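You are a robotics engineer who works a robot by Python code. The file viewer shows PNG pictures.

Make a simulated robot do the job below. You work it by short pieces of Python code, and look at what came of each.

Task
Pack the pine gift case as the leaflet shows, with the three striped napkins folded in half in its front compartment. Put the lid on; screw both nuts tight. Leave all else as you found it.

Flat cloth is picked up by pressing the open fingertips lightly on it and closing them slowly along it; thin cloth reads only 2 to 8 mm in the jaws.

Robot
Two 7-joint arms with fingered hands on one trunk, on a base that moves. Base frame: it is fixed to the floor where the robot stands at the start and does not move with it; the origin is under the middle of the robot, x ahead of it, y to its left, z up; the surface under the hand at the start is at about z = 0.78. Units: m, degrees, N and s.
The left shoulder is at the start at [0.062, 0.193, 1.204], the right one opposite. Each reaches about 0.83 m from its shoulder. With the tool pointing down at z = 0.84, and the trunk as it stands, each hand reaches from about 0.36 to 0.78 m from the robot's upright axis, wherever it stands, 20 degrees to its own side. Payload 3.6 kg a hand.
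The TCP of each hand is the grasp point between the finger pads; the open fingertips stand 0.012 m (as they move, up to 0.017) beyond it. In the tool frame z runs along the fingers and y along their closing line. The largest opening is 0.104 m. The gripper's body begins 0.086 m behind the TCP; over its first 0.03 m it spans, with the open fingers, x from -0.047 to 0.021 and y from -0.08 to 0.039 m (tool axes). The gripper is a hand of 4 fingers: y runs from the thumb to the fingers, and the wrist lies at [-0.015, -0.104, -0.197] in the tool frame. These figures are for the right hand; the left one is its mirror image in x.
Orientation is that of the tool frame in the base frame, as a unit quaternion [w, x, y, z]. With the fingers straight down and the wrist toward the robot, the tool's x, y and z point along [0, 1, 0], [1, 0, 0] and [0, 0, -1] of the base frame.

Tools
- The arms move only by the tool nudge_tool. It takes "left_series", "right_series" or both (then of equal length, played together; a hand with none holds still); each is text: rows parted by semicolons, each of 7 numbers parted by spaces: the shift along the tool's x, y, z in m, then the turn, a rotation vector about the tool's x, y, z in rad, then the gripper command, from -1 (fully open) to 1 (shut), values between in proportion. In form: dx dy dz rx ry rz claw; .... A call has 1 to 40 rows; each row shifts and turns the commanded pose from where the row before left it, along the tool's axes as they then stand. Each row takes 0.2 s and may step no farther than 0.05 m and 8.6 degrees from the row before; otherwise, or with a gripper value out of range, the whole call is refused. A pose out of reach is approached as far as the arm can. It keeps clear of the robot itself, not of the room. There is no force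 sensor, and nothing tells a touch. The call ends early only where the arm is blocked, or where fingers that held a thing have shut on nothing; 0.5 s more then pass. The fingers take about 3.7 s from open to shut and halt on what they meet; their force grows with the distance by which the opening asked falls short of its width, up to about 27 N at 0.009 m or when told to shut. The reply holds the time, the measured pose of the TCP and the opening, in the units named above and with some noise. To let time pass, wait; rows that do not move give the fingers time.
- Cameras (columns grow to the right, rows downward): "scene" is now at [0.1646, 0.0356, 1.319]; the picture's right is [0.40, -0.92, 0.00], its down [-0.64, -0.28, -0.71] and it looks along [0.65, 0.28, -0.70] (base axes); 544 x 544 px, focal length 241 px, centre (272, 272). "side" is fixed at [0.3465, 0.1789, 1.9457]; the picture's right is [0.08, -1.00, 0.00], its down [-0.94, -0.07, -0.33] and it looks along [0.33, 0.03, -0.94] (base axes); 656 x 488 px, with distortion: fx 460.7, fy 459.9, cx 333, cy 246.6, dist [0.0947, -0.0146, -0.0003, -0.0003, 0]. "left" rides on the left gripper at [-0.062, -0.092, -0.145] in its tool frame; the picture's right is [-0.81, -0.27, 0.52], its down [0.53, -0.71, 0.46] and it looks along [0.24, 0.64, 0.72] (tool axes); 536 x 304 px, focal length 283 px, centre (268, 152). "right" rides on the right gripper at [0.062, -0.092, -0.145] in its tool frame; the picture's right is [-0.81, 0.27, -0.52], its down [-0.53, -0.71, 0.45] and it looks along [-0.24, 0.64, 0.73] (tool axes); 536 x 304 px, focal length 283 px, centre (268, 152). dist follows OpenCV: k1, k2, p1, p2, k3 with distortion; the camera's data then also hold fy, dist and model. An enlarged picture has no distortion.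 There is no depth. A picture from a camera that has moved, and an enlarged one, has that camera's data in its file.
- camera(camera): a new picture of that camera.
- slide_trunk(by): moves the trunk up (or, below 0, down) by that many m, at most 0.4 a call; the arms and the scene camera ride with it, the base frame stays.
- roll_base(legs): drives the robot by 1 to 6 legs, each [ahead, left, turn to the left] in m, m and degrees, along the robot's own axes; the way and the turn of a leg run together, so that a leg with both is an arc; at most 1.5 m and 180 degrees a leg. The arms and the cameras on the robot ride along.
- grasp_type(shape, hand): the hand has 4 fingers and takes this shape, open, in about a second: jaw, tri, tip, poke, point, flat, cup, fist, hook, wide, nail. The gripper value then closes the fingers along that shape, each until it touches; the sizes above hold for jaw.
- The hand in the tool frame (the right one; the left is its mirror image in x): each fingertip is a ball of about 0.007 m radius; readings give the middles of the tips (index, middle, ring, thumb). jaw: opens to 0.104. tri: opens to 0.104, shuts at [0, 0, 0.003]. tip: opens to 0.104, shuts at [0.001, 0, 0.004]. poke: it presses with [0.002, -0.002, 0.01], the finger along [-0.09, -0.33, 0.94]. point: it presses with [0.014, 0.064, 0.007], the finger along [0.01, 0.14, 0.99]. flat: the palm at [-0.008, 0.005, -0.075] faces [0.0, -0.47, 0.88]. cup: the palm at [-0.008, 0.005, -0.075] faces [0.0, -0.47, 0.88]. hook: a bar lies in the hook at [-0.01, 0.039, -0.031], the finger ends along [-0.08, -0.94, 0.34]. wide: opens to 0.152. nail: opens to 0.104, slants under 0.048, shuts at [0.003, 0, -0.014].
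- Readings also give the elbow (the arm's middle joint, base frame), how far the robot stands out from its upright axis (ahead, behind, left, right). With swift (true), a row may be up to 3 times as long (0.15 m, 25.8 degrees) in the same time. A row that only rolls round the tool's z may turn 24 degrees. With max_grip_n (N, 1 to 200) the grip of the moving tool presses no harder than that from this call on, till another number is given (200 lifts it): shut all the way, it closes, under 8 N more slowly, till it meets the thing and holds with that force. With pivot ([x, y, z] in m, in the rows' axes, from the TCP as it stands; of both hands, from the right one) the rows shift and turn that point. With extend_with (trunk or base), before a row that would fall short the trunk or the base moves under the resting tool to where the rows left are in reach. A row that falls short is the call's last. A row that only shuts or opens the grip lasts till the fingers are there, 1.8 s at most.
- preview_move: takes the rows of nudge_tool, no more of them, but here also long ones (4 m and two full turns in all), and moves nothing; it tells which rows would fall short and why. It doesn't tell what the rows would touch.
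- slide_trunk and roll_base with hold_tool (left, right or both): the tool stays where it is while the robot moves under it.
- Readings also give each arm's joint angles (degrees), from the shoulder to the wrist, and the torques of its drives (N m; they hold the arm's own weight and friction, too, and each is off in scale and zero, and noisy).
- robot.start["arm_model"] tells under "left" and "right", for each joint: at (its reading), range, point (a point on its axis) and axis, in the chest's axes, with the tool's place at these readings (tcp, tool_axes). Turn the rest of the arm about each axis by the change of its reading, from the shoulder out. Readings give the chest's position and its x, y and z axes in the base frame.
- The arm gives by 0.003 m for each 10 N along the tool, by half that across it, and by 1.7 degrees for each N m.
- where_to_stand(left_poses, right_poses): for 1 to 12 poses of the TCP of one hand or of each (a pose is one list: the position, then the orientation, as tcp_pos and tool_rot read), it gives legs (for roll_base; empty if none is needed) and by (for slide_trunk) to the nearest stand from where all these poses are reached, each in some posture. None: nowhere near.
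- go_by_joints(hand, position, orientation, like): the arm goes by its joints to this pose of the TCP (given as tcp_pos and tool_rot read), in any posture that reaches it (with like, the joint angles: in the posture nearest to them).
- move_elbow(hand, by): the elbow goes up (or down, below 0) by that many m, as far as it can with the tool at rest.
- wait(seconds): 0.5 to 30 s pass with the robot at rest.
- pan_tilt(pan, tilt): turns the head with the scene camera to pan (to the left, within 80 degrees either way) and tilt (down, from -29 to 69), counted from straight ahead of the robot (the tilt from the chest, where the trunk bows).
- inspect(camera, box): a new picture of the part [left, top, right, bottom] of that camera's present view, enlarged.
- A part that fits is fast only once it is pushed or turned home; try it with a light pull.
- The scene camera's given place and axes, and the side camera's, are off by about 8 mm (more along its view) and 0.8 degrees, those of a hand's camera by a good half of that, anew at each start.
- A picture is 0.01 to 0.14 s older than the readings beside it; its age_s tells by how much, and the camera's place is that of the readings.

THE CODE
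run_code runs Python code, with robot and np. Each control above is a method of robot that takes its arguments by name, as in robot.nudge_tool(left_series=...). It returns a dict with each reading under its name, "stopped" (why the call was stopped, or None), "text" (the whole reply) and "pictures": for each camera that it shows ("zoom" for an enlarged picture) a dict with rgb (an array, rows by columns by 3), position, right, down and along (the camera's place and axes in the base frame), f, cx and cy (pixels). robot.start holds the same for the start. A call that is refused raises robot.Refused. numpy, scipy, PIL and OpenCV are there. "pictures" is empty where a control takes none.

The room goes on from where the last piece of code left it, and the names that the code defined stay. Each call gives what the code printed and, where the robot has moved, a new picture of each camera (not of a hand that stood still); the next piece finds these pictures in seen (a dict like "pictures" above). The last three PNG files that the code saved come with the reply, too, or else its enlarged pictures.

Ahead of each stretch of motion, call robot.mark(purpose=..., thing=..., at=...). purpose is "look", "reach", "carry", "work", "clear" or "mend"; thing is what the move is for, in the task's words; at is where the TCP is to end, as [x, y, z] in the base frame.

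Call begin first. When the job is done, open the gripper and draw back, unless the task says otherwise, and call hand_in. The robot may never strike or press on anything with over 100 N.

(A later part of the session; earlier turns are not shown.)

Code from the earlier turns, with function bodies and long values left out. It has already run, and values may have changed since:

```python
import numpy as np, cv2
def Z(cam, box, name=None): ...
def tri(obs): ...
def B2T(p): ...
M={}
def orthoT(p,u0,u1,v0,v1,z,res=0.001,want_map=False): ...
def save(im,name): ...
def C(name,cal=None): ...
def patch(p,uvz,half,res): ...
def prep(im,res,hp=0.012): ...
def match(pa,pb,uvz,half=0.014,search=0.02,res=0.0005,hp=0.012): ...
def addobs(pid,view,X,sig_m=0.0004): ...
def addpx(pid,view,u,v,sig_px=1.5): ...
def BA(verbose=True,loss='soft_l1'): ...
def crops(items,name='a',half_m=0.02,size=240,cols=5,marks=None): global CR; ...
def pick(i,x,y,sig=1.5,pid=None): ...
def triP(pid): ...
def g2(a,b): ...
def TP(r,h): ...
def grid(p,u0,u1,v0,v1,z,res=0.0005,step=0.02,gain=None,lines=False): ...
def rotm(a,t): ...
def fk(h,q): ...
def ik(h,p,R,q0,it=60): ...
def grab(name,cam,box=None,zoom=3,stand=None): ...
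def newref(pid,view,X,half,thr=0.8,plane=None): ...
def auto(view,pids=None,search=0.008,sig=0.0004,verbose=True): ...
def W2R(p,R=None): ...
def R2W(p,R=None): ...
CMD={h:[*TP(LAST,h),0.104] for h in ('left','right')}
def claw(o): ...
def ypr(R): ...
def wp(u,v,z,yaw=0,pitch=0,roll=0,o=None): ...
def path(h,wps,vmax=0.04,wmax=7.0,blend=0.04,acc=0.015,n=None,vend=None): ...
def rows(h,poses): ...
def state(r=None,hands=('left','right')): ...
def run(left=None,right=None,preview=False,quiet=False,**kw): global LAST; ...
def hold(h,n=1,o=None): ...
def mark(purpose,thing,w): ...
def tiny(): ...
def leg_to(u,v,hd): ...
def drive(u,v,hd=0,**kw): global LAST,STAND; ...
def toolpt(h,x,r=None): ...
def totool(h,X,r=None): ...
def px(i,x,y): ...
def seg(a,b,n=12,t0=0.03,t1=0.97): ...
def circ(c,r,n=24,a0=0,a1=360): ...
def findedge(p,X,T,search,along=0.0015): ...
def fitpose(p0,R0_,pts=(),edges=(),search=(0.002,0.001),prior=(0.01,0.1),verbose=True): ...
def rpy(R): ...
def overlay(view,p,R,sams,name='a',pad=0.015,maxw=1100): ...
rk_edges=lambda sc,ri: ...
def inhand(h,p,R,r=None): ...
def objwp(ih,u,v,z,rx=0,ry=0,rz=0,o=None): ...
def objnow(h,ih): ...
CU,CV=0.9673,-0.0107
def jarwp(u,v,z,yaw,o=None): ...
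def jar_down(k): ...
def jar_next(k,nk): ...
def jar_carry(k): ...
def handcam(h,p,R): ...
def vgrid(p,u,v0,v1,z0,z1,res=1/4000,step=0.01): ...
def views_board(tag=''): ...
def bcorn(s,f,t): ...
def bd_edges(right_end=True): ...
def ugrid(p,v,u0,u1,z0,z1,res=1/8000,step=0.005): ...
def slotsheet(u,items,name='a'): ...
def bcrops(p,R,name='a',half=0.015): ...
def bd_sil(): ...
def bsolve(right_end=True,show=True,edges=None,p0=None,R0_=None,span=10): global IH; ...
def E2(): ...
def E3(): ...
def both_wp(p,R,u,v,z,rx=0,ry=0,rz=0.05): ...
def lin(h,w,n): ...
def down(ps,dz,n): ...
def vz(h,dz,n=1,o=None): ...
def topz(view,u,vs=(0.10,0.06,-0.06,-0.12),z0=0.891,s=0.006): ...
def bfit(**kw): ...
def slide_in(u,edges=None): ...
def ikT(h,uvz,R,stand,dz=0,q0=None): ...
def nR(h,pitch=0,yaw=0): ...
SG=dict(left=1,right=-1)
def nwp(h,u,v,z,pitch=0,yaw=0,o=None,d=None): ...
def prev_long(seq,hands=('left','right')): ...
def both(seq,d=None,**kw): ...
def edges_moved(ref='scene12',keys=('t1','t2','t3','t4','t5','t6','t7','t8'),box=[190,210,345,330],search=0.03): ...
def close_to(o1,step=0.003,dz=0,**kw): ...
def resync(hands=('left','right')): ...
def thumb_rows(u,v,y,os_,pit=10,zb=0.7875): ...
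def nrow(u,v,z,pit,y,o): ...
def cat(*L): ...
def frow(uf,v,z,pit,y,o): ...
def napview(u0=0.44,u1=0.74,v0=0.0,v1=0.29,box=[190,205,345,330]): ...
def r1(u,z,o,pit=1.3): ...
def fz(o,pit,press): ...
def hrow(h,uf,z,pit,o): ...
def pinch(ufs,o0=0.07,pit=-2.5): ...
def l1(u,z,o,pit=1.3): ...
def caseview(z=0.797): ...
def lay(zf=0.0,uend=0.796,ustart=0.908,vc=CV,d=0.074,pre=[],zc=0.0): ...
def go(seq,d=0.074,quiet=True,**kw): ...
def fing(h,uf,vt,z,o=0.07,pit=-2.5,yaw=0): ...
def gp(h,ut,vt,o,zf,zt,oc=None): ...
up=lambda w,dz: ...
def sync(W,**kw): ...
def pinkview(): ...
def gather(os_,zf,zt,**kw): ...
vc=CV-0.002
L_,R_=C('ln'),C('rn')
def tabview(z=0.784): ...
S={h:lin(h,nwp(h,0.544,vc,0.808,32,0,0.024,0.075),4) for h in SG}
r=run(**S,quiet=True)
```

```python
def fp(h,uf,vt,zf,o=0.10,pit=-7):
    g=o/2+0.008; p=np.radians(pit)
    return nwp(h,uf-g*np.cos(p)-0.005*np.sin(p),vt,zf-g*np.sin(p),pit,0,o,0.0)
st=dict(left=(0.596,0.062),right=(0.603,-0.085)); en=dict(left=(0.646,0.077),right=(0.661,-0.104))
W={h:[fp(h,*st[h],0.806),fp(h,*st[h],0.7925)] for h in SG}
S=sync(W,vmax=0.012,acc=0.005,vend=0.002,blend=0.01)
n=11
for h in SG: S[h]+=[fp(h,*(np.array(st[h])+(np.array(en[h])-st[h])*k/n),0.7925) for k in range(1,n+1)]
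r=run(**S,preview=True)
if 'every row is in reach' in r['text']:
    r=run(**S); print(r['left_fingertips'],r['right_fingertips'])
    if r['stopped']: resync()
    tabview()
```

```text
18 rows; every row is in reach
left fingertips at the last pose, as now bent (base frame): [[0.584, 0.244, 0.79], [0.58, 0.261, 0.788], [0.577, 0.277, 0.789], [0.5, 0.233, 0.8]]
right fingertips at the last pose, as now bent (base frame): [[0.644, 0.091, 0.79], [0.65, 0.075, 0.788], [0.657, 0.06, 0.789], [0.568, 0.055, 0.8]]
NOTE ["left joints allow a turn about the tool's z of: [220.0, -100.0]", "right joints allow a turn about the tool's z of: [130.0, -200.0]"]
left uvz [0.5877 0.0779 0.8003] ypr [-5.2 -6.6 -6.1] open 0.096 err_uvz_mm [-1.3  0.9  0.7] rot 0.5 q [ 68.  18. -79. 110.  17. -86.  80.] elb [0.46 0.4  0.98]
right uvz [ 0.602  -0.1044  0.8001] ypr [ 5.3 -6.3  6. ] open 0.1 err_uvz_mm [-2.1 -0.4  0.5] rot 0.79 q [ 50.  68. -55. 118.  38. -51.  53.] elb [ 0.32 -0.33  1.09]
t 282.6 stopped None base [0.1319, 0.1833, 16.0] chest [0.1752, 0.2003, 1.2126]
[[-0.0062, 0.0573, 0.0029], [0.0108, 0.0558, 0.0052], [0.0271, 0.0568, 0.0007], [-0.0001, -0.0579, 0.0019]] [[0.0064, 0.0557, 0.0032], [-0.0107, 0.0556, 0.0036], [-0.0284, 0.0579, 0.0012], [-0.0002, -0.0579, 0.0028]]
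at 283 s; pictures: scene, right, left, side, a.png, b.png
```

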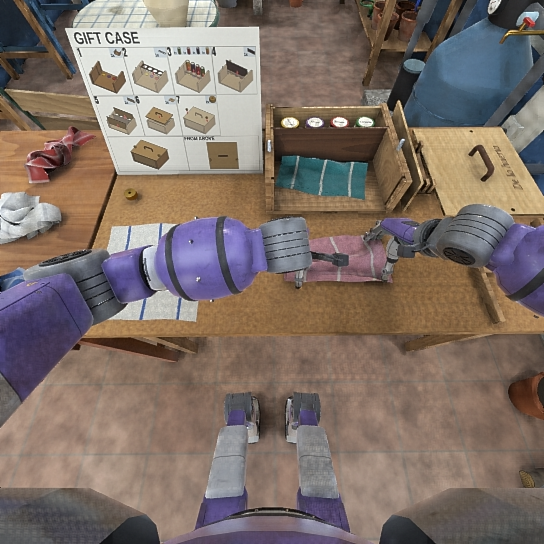

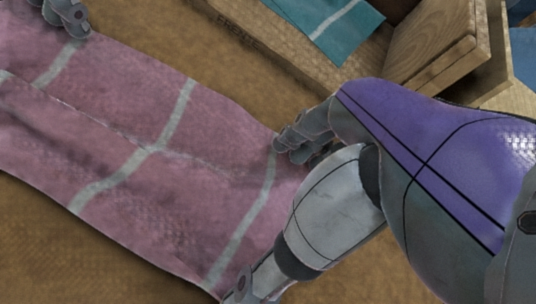

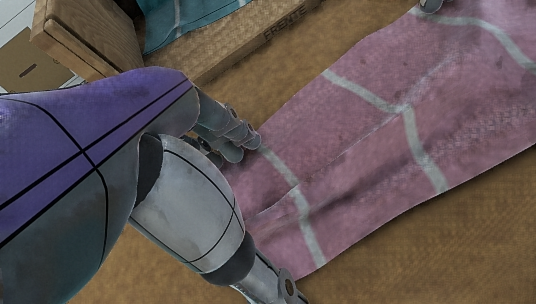

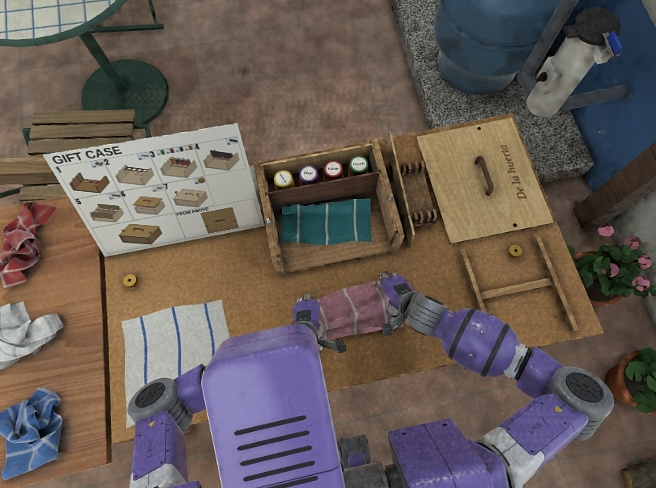

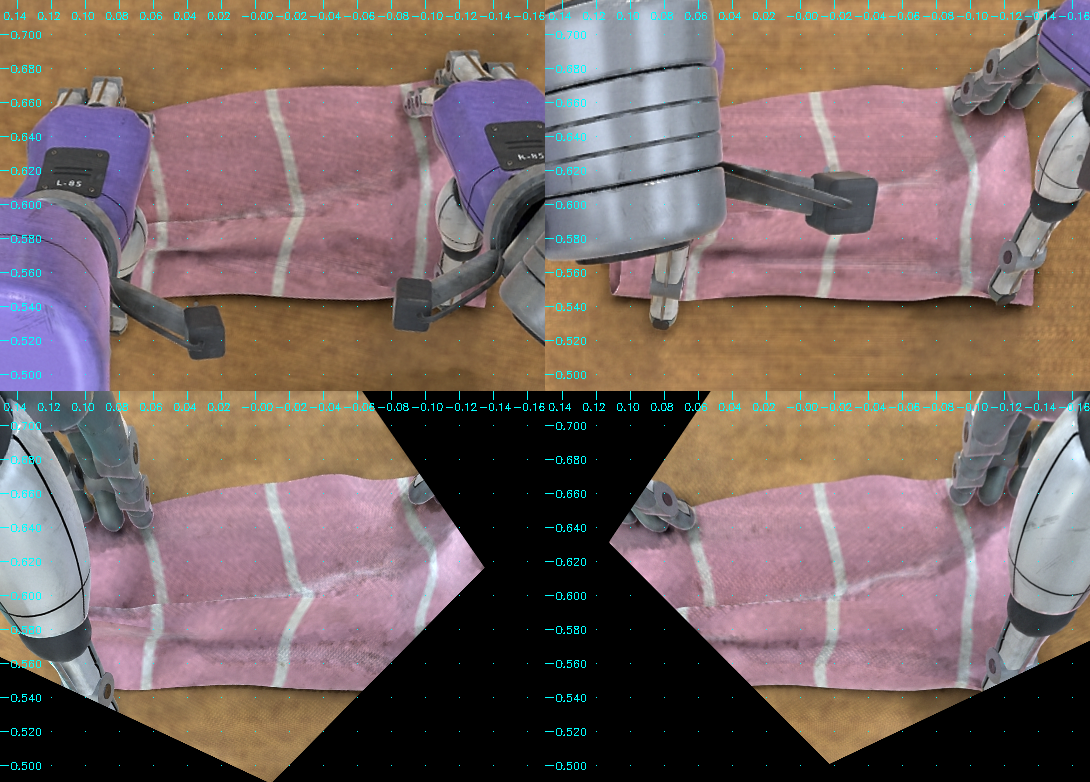

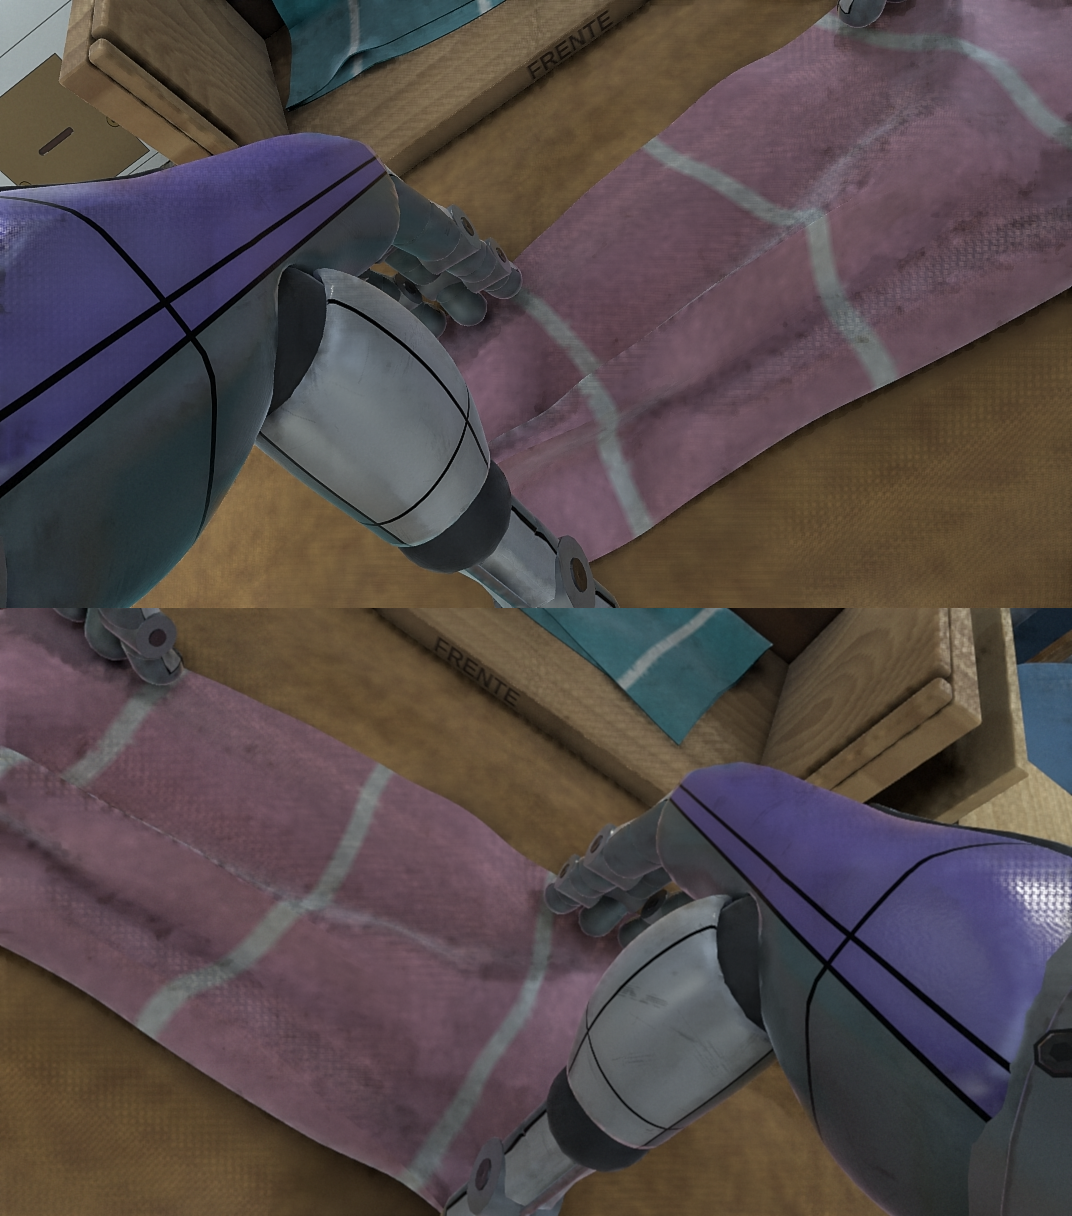

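```python
L_,R_=C('ln'),C('rn')
def stripe_prof(pl,pr,n=14):
    """stereo profile of a stripe given as polylines in the left and right pictures"""
    def dens(p,m):
        p=np.array(p,float); s=np.r_[0,np.cumsum(np.linalg.norm(np.diff(p,axis=0),axis=1))]; t=np.linspace(0,s[-1],m)
        return np.c_[np.interp(t,s,p[:,0]),np.interp(t,s,p[:,1])]
    A=dens(pl,n); B=dens(pr,200); out=[]
    for a in A:
        res=[tri([(L_,*a),(R_,*b)]) for b in B]; k=np.argmin([e[1][0] for e in res]); out.append(B2T(res[k][0]))
    out=np.array(out); s=np.r_[0,np.cumsum(np.linalg.norm(np.diff(out,axis=0),axis=1))]
    for o,ss in zip(out,s): print(np.round(o,4),round(ss,3))
o=608
stripe_prof([(653,146),(720,183),(775,215),(805,218),(818,235),(822,270),(845,320),(865,352),(884,383)],[(385,767-o),(360,830-o),(330,885-o),(305,903-o),(280,918-o),(255,950-o),(228,970-o),(190,985-o),(160,1005-o),(147,1031-o)])
a=Z('scene',[275,250,320,290],'a'); b=Z('scene',[360,228,410,290],'b')
```

```text
[ 0.6663 -0.01    0.7798] 0.0
[ 0.6544 -0.0135  0.7794] 0.012
[ 0.6432 -0.0168  0.7789] 0.024
[ 0.6318 -0.0195  0.7795] 0.036
[ 0.6208 -0.0217  0.7805] 0.047
[ 0.6099 -0.0233  0.7827] 0.058
[ 0.5972 -0.0241  0.7939] 0.075
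[ 0.5871 -0.0227  0.7982] 0.086
[ 0.5831 -0.0209  0.7895] 0.096
[ 0.5771 -0.0194  0.7842] 0.104
[ 0.5688 -0.0169  0.7841] 0.113
[ 0.5599 -0.0138  0.788 ] 0.123
[ 0.5526 -0.0123  0.7884] 0.131
[ 0.5469 -0.0126  0.7824] 0.139
at 283 s; pictures: a.png, b.png
```

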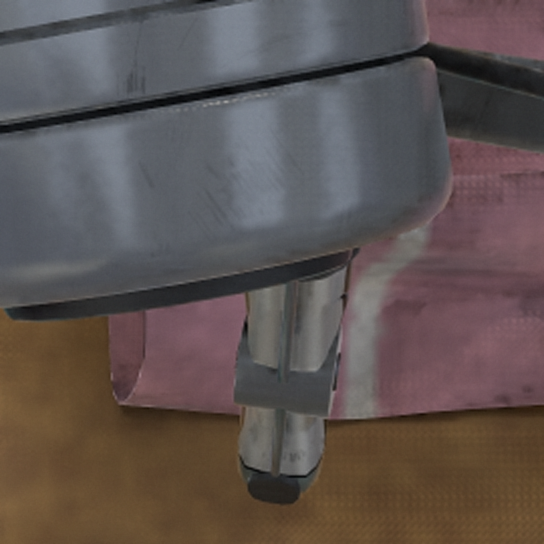

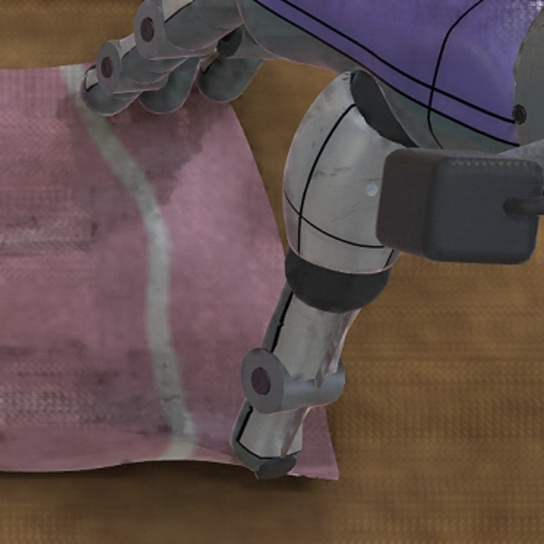

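```python
st=dict(left=(0.646,0.077),right=(0.661,-0.104)); en=dict(left=(0.668,0.079),right=(0.673,-0.103))
n=5
S={h:[fp(h,*(np.array(st[h])+(np.array(en[h])-st[h])*k/n),0.7922) for k in range(1,n+1)] for h in SG}
r=run(**S)
if r['stopped']: resync()
tabview()
```

```text
NOTE ["left joints allow a turn about the tool's z of: [210.0, -120.0]", "right joints allow a turn about the tool's z of: [130.0, -200.0]"]
left uvz [0.6097 0.0802 0.8   ] ypr [-5.1 -6.6 -6.1] open 0.0965 err_uvz_mm [-1.3  1.2  0.7] rot 0.46 q [ 69.  18. -77. 106.  19. -84.  77.] elb [0.46 0.4  0.99]
right uvz [ 0.6136 -0.1041  0.7998] ypr [ 5.  -6.2  5.9] open 0.0995 err_uvz_mm [-2.4 -1.1  0.5] rot 0.77 q [ 52.  66. -55. 116.  39. -52.  51.] elb [ 0.32 -0.33  1.08]
t 284.3 stopped None base [0.1319, 0.1834, 16.0] chest [0.1749, 0.2003, 1.2126]
at 284 s; pictures: scene, right, left, side, a.png, b.png
```

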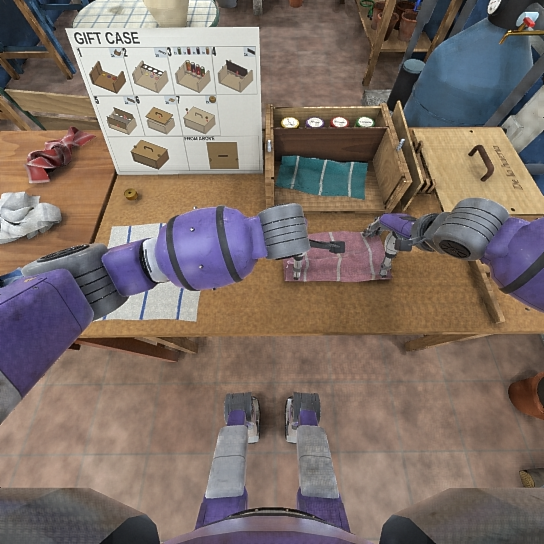

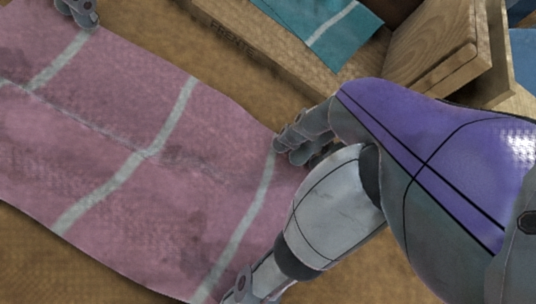

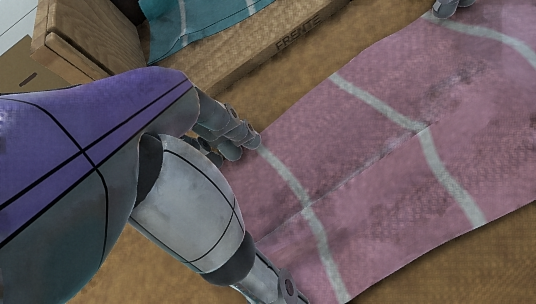

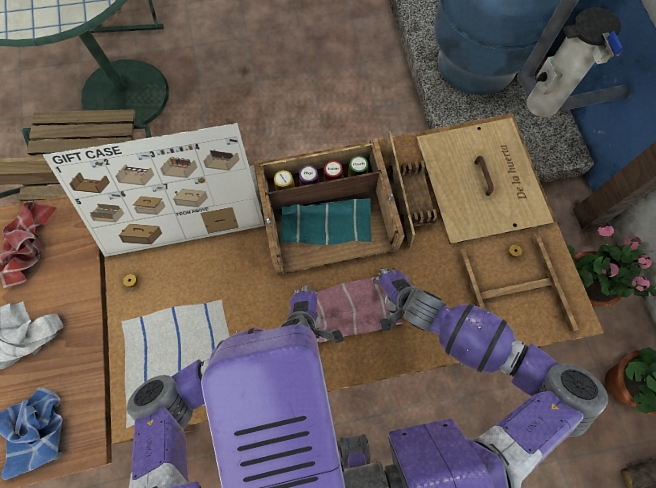

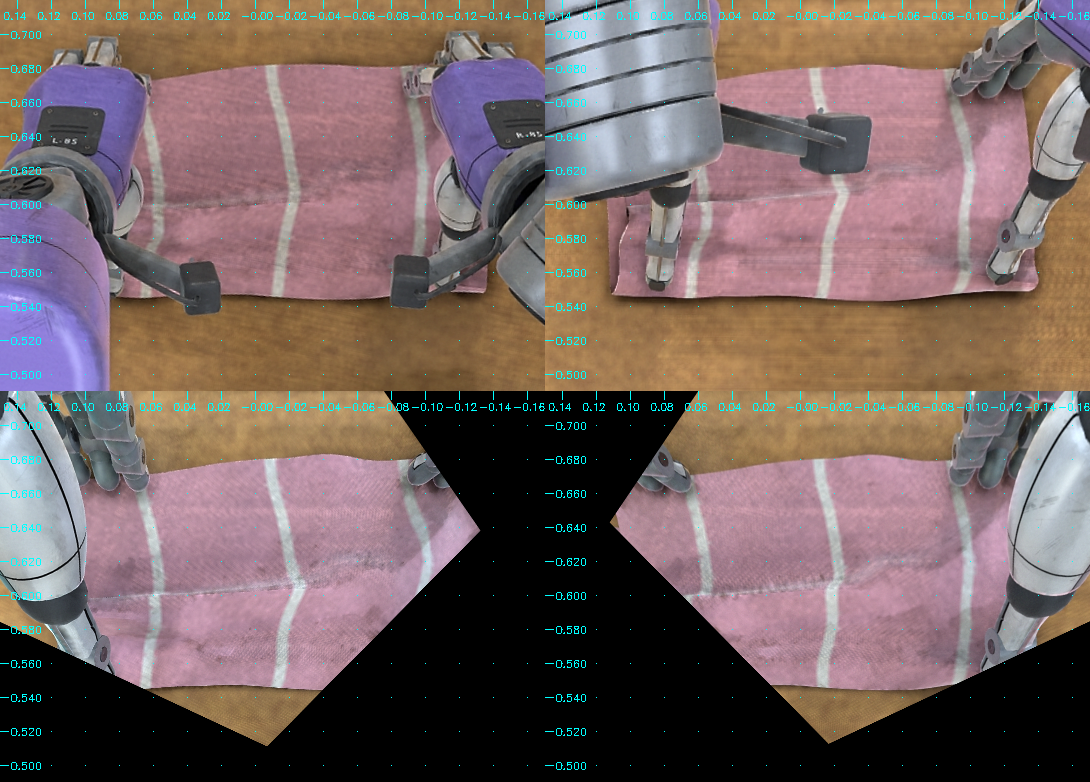

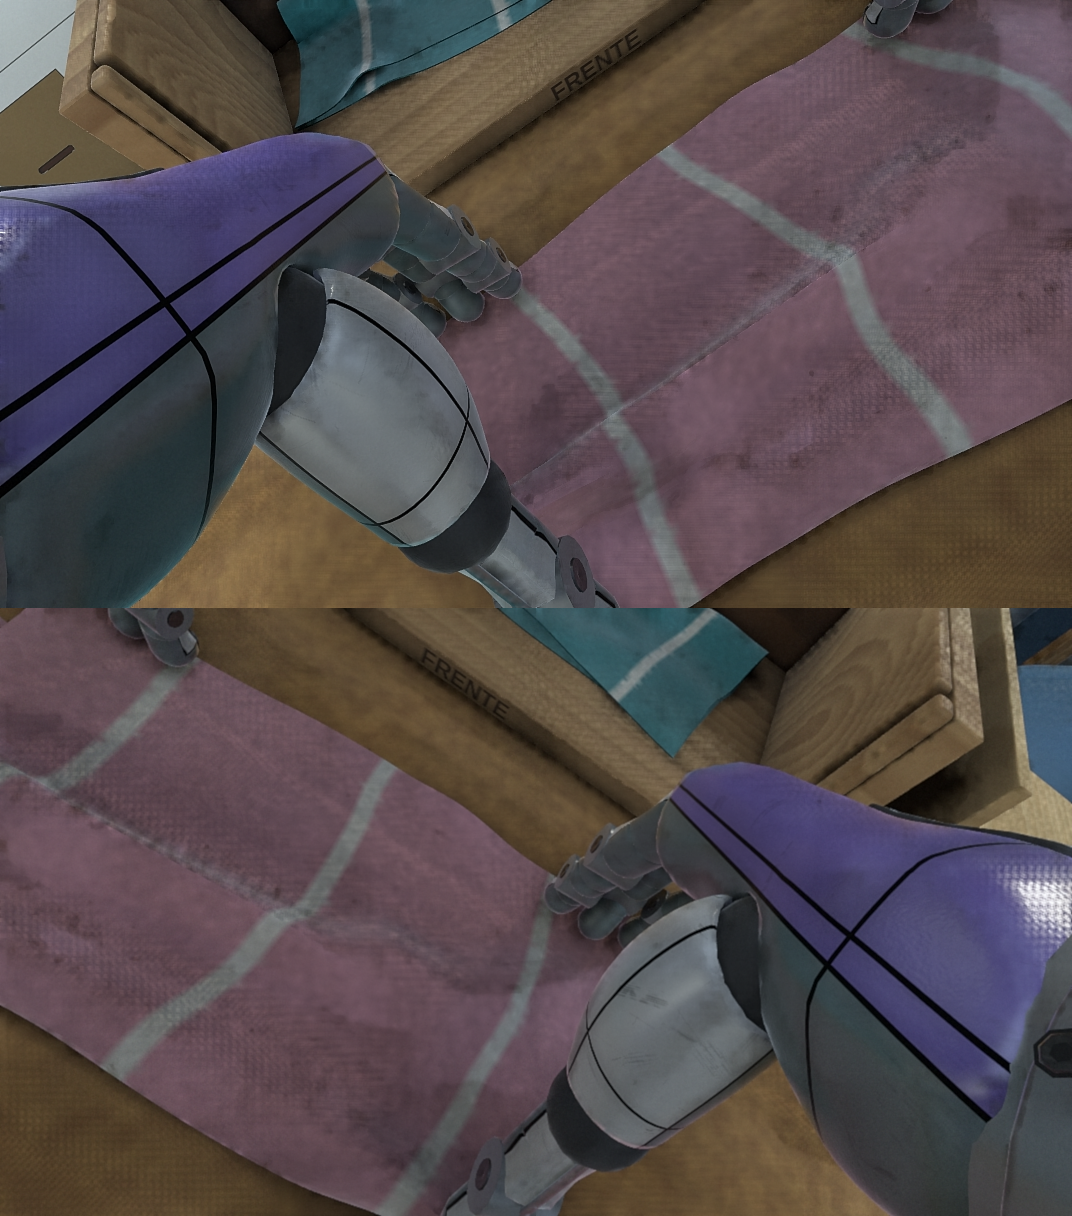

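```python
VT=dict(left=0.063,right=-0.087); UT=dict(left=0.533,right=0.535)
g0={h:gp(h,UT[h],VT[h],0.05,0.7928,0.7920) for h in SG}
W={h:[(CMD[h][0]+[0,0,0.014],CMD[h][1],0.08),up(g0[h],0.022),up(g0[h],0.008),g0[h]] for h in SG}
S=sync(W,vmax=0.013,acc=0.005,vend=0.002,blend=0.012)
r=run(**S,preview=True)
if 'every row is in reach' in r['text']:
    mark('reach','pink napkin',g0['right']); r=run(**S); print(r['left_fingertips'],r['right_fingertips'])
    if r['stopped']: resync()
    tabview()
```

```text
11 rows; every row is in reach
left fingertips at the last pose, as now bent (base frame): [[0.581, 0.228, 0.79], [0.579, 0.245, 0.788], [0.574, 0.26, 0.789], [0.467, 0.211, 0.784]]
right fingertips at the last pose, as now bent (base frame): [[0.618, 0.102, 0.79], [0.625, 0.087, 0.788], [0.633, 0.071, 0.789], [0.515, 0.055, 0.784]]
NOTE ["left joints allow a turn about the tool's z of: [100.0, -60.0]", "right joints allow a turn about the tool's z of: [80.0, -30.0]"]
left uvz [0.5653 0.064  0.7932] ypr [-5.   3.  -5.8] open 0.0493 err_uvz_mm [-0.7  1.   2.3] rot 0.36 q [ 64.  17. -86. 113.   2. -88.  86.] elb [0.44 0.4  0.97]
right uvz [ 0.567  -0.0876  0.7933] ypr [5.  2.8 6.1] open 0.05 err_uvz_mm [-1.  -0.6  2.4] rot 0.53 q [ 36.  71. -53. 127.  12. -46.  71.] elb [ 0.28 -0.34  1.09]
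t 287.0 stopped None base [0.1319, 0.1834, 16.0] chest [0.1752, 0.2004, 1.2134]
[[-0.0062, 0.0321, 0.0042], [0.0108, 0.0323, 0.0038], [0.0273, 0.0328, -0.0002], [0.0003, -0.0317, 0.0025]] [[0.0058, 0.0327, 0.0047], [-0.0112, 0.0329, 0.0039], [-0.0283, 0.0336, 0.001], [-0.0017, -0.0325, 0.0025]]
at 287 s; pictures: scene, right, left, side, a.png, b.png
```

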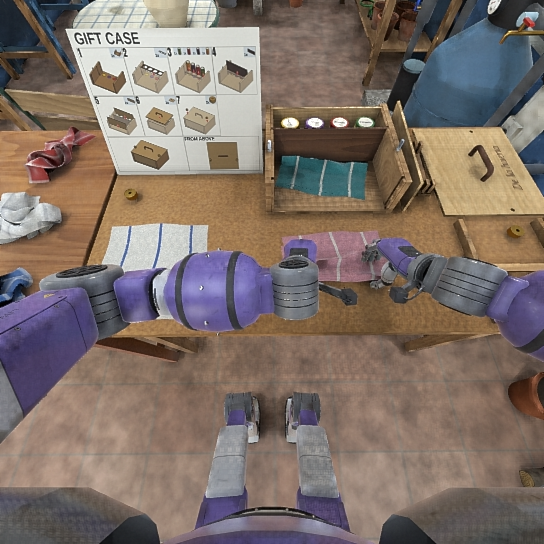

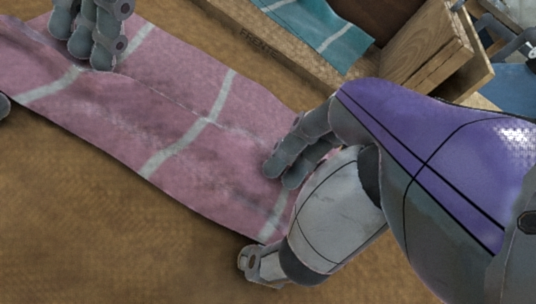

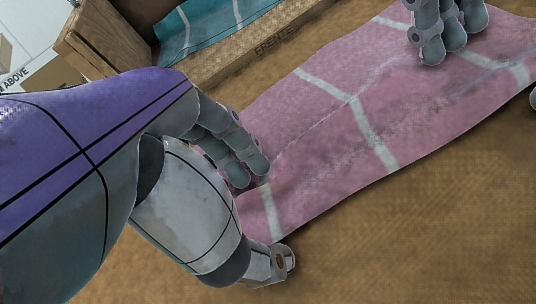

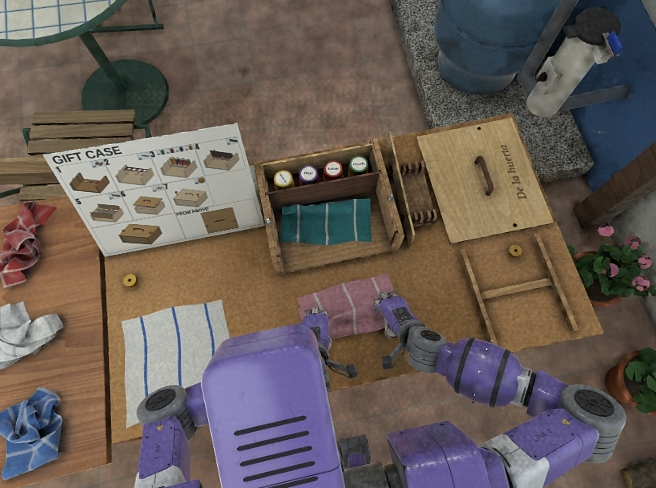

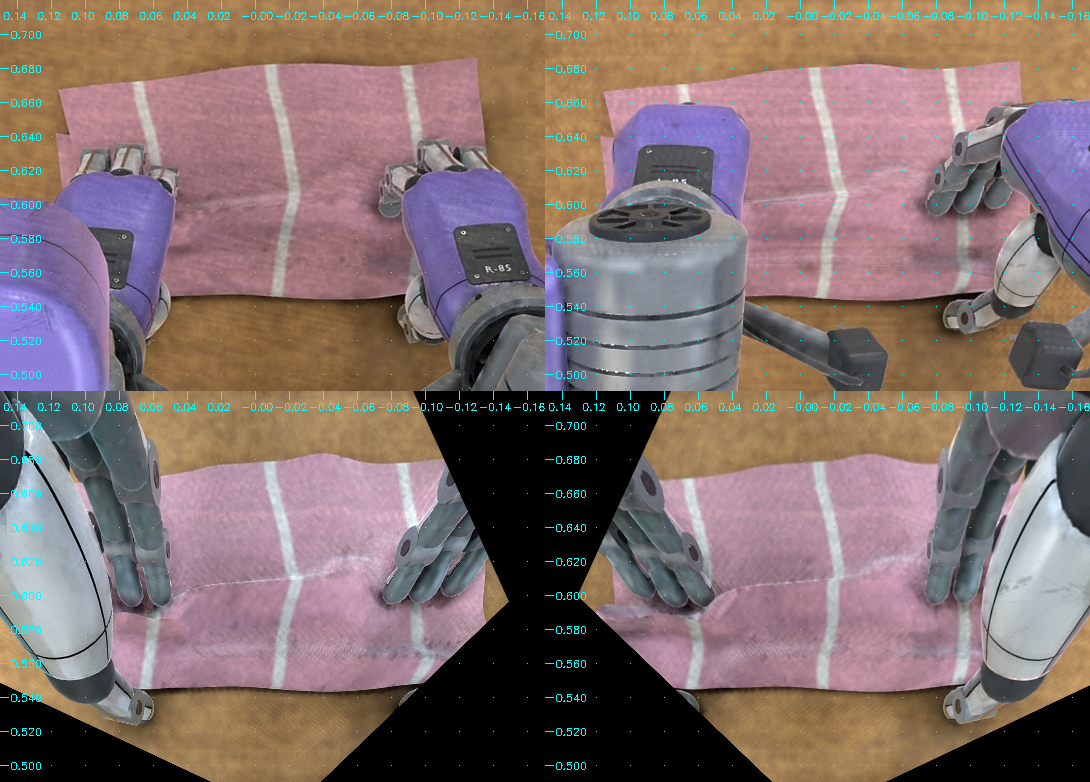

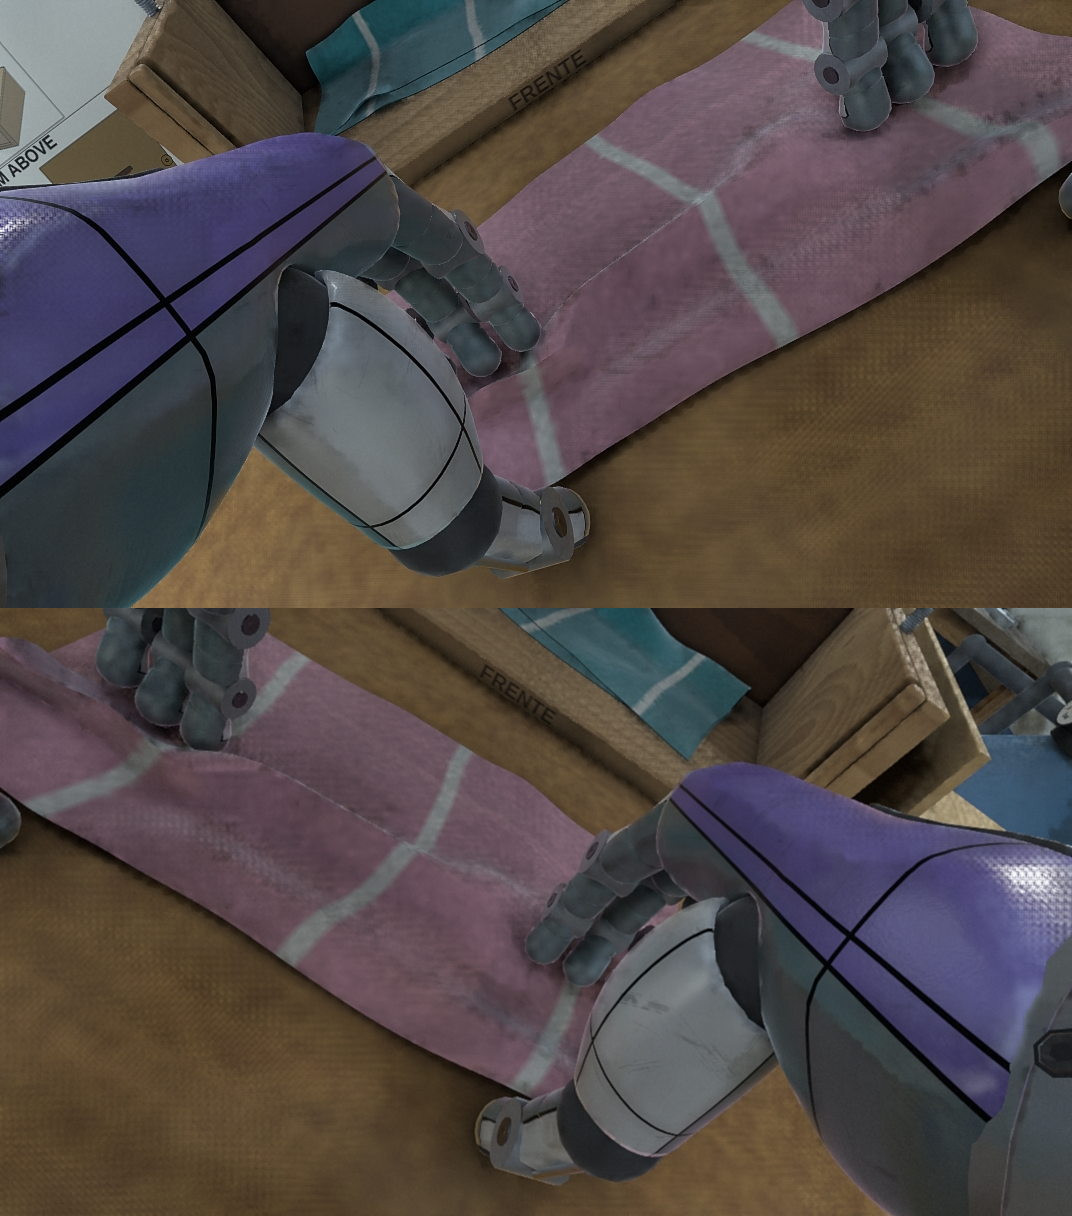

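```python
mark('work','pink napkin',gp('right',0.551,VT['right'],0.004,0.793,0.793))
os_=[0.046,0.041,0.036,0.031,0.026,0.021,0.016,0.011,0.006,0.004,0.004]
ut={h:UT[h]+np.minimum(1,np.arange(1,len(os_)+1)/8)*0.017 for h in SG}
S={h:[gp(h,ut[h][i],VT[h],o,0.7937,0.7930,oc=(o if o>0.013 else 0.0)) for i,o in enumerate(os_)] for h in SG}
r=run(**S,max_grip_n=10); print(r['left_fingertips'],r['right_fingertips'])
if r['stopped']: resync()
tabview()
```

```text
NOTE ["left joints allow a turn about the tool's z of: [100.0, -40.0]", "right joints allow a turn about the tool's z of: [80.0, -30.0]"]
left uvz [0.5594 0.0649 0.7927] ypr [-5.   3.5 -5.7] open 0.0118 err_uvz_mm [-0.6  1.9 -0.4] rot 0.27 q [ 64.  17. -87. 114.   0. -89.  87.] elb [0.44 0.4  0.97]
right uvz [ 0.5611 -0.088   0.7926] ypr [5.1 3.4 5.9] open 0.0127 err_uvz_mm [-0.9 -1.  -0.5] rot 0.19 q [ 35.  72. -53. 128.  10. -46.  73.] elb [ 0.28 -0.34  1.09]
t 291.1 stopped None base [0.1319, 0.1834, 16.0] chest [0.176, 0.2005, 1.2133]
[[-0.0063, 0.0096, 0.003], [0.0109, 0.0117, 0.0027], [0.0268, 0.0088, 0.0012], [-0.0013, -0.0041, 0.0]] [[0.0059, 0.0112, 0.003], [-0.0113, 0.0142, 0.003], [-0.0284, 0.0117, 0.0012], [0.0008, -0.0065, 0.0012]]
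at 291 s; pictures: scene, right, left, side, a.png, b.png
```

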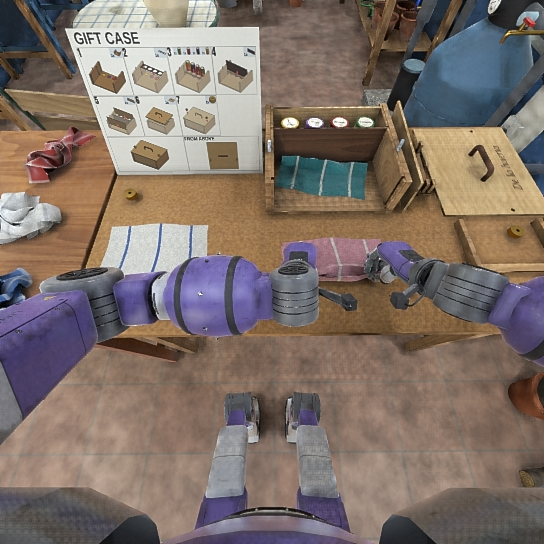

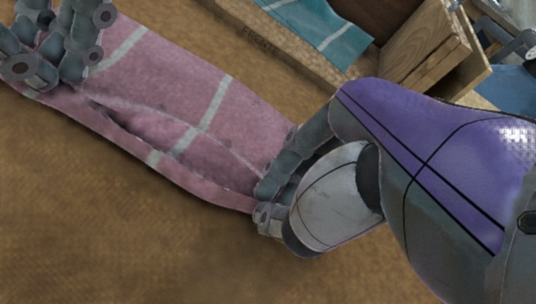

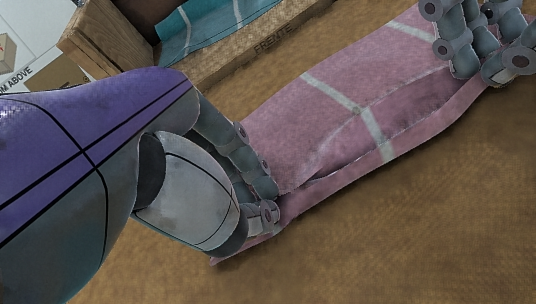

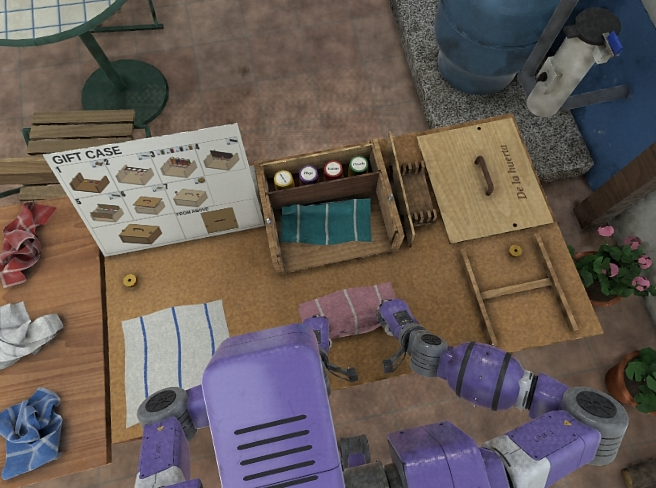

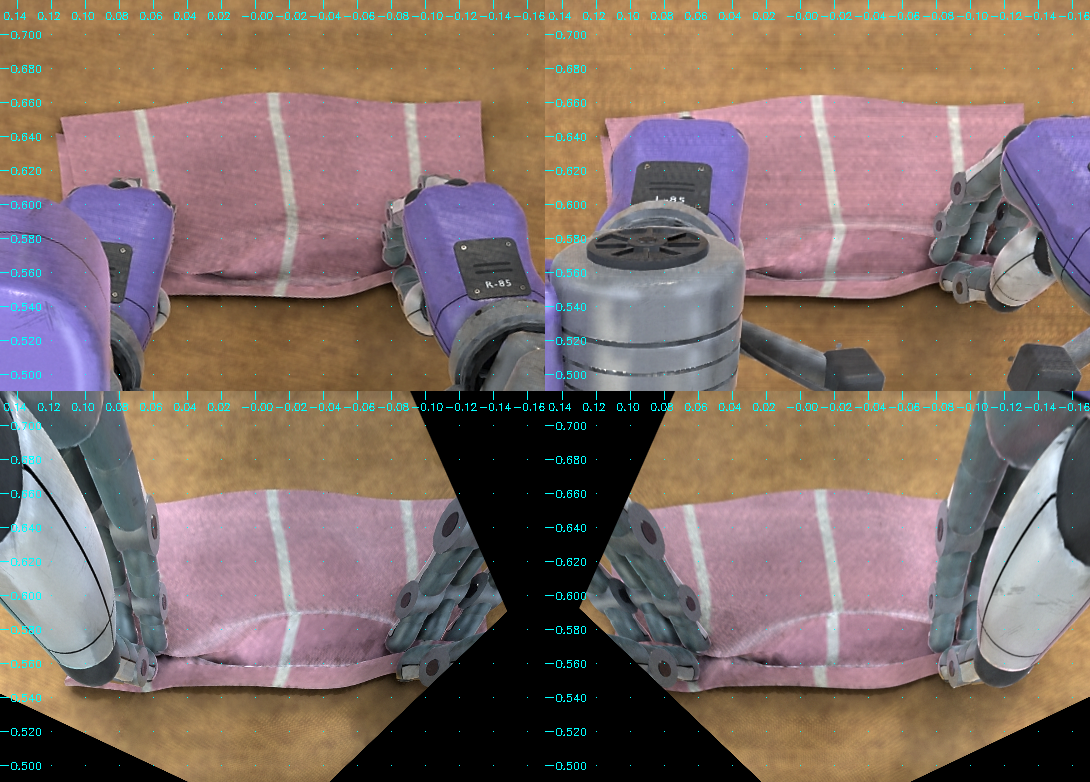

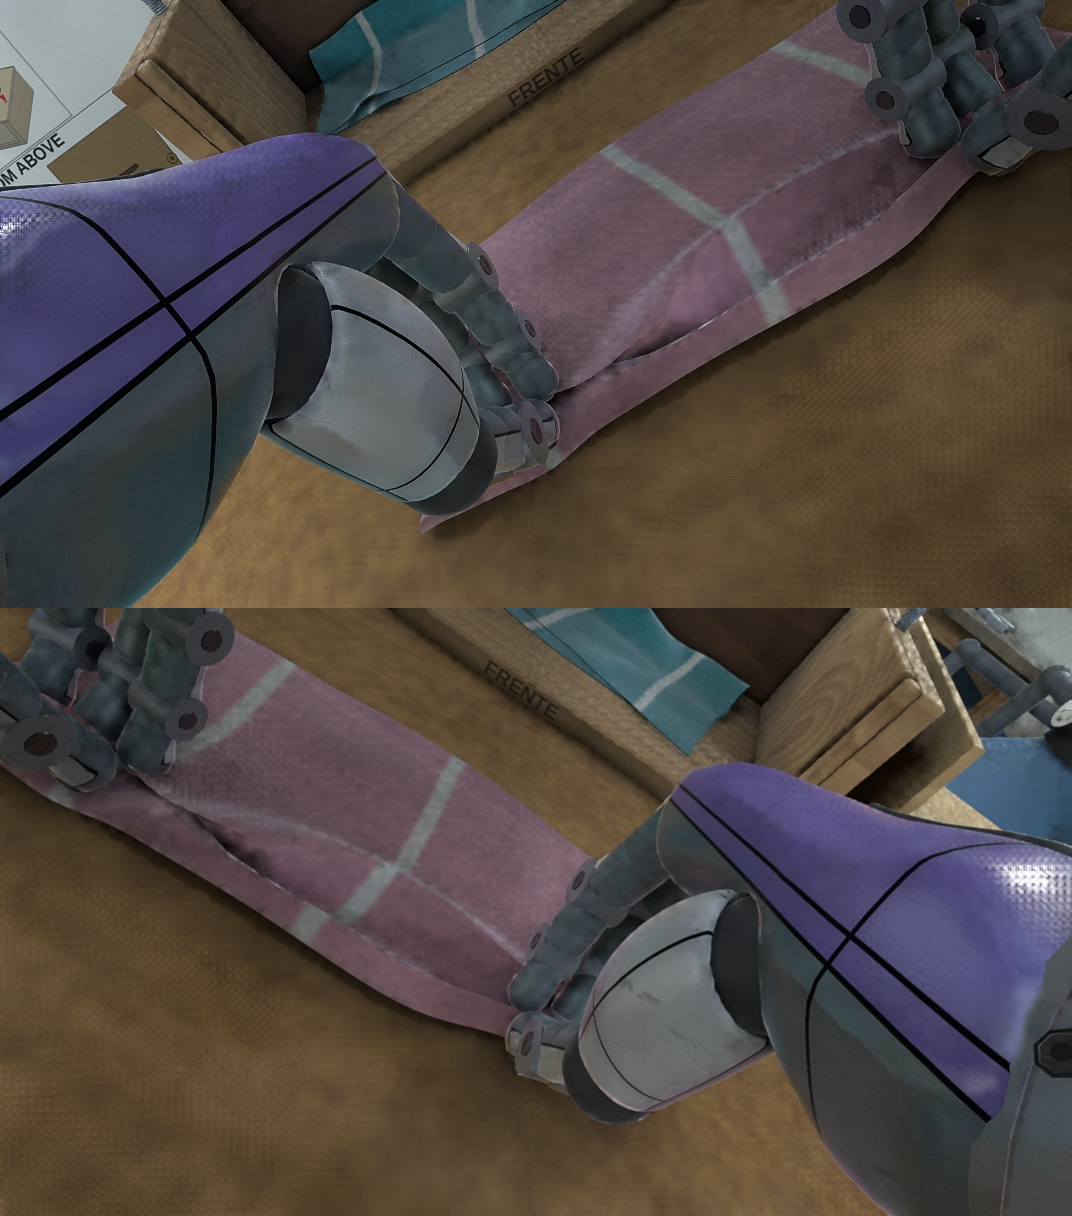

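```python
mark('carry','pink napkin',nwp('right',0.88,CV,0.82))
r=run(**{h:vz(h,0.018,4) for h in SG}); print(r['left_fingertips'],r['right_fingertips'])
if r['stopped']: resync()
tabview()
```

```text
NOTE ["left joints allow a turn about the tool's z of: [90.0, -60.0]", "right joints allow a turn about the tool's z of: [70.0, -30.0]"]
left uvz [0.559  0.064  0.8103] ypr [-5.   3.4 -5.8] open 0.0105 err_uvz_mm [-1.   1.  -0.8] rot 0.22 q [ 65.  17. -85. 116.   1. -92.  86.] elb [0.44 0.4  0.97]
right uvz [ 0.5603 -0.0881  0.8097] ypr [5.  3.3 6. ] open 0.0063 err_uvz_mm [-1.7 -1.1 -1.4] rot 0.22 q [ 36.  74. -52. 131.  12. -47.  72.] elb [ 0.28 -0.34  1.1 ]
t 292.7 stopped None base [0.1319, 0.1834, 16.0] chest [0.1761, 0.2004, 1.2132]
[[-0.0063, 0.0096, 0.003], [0.0114, 0.0107, 0.0033], [0.0266, 0.0076, 0.0002], [-0.0013, -0.0041, 0.0]] [[0.0058, 0.0098, 0.0032], [-0.0115, 0.0101, 0.0031], [-0.0278, 0.0062, -0.0001], [0.0005, -0.0054, 0.002]]
at 293 s; pictures: scene, right, left, side, a.png, b.png
```

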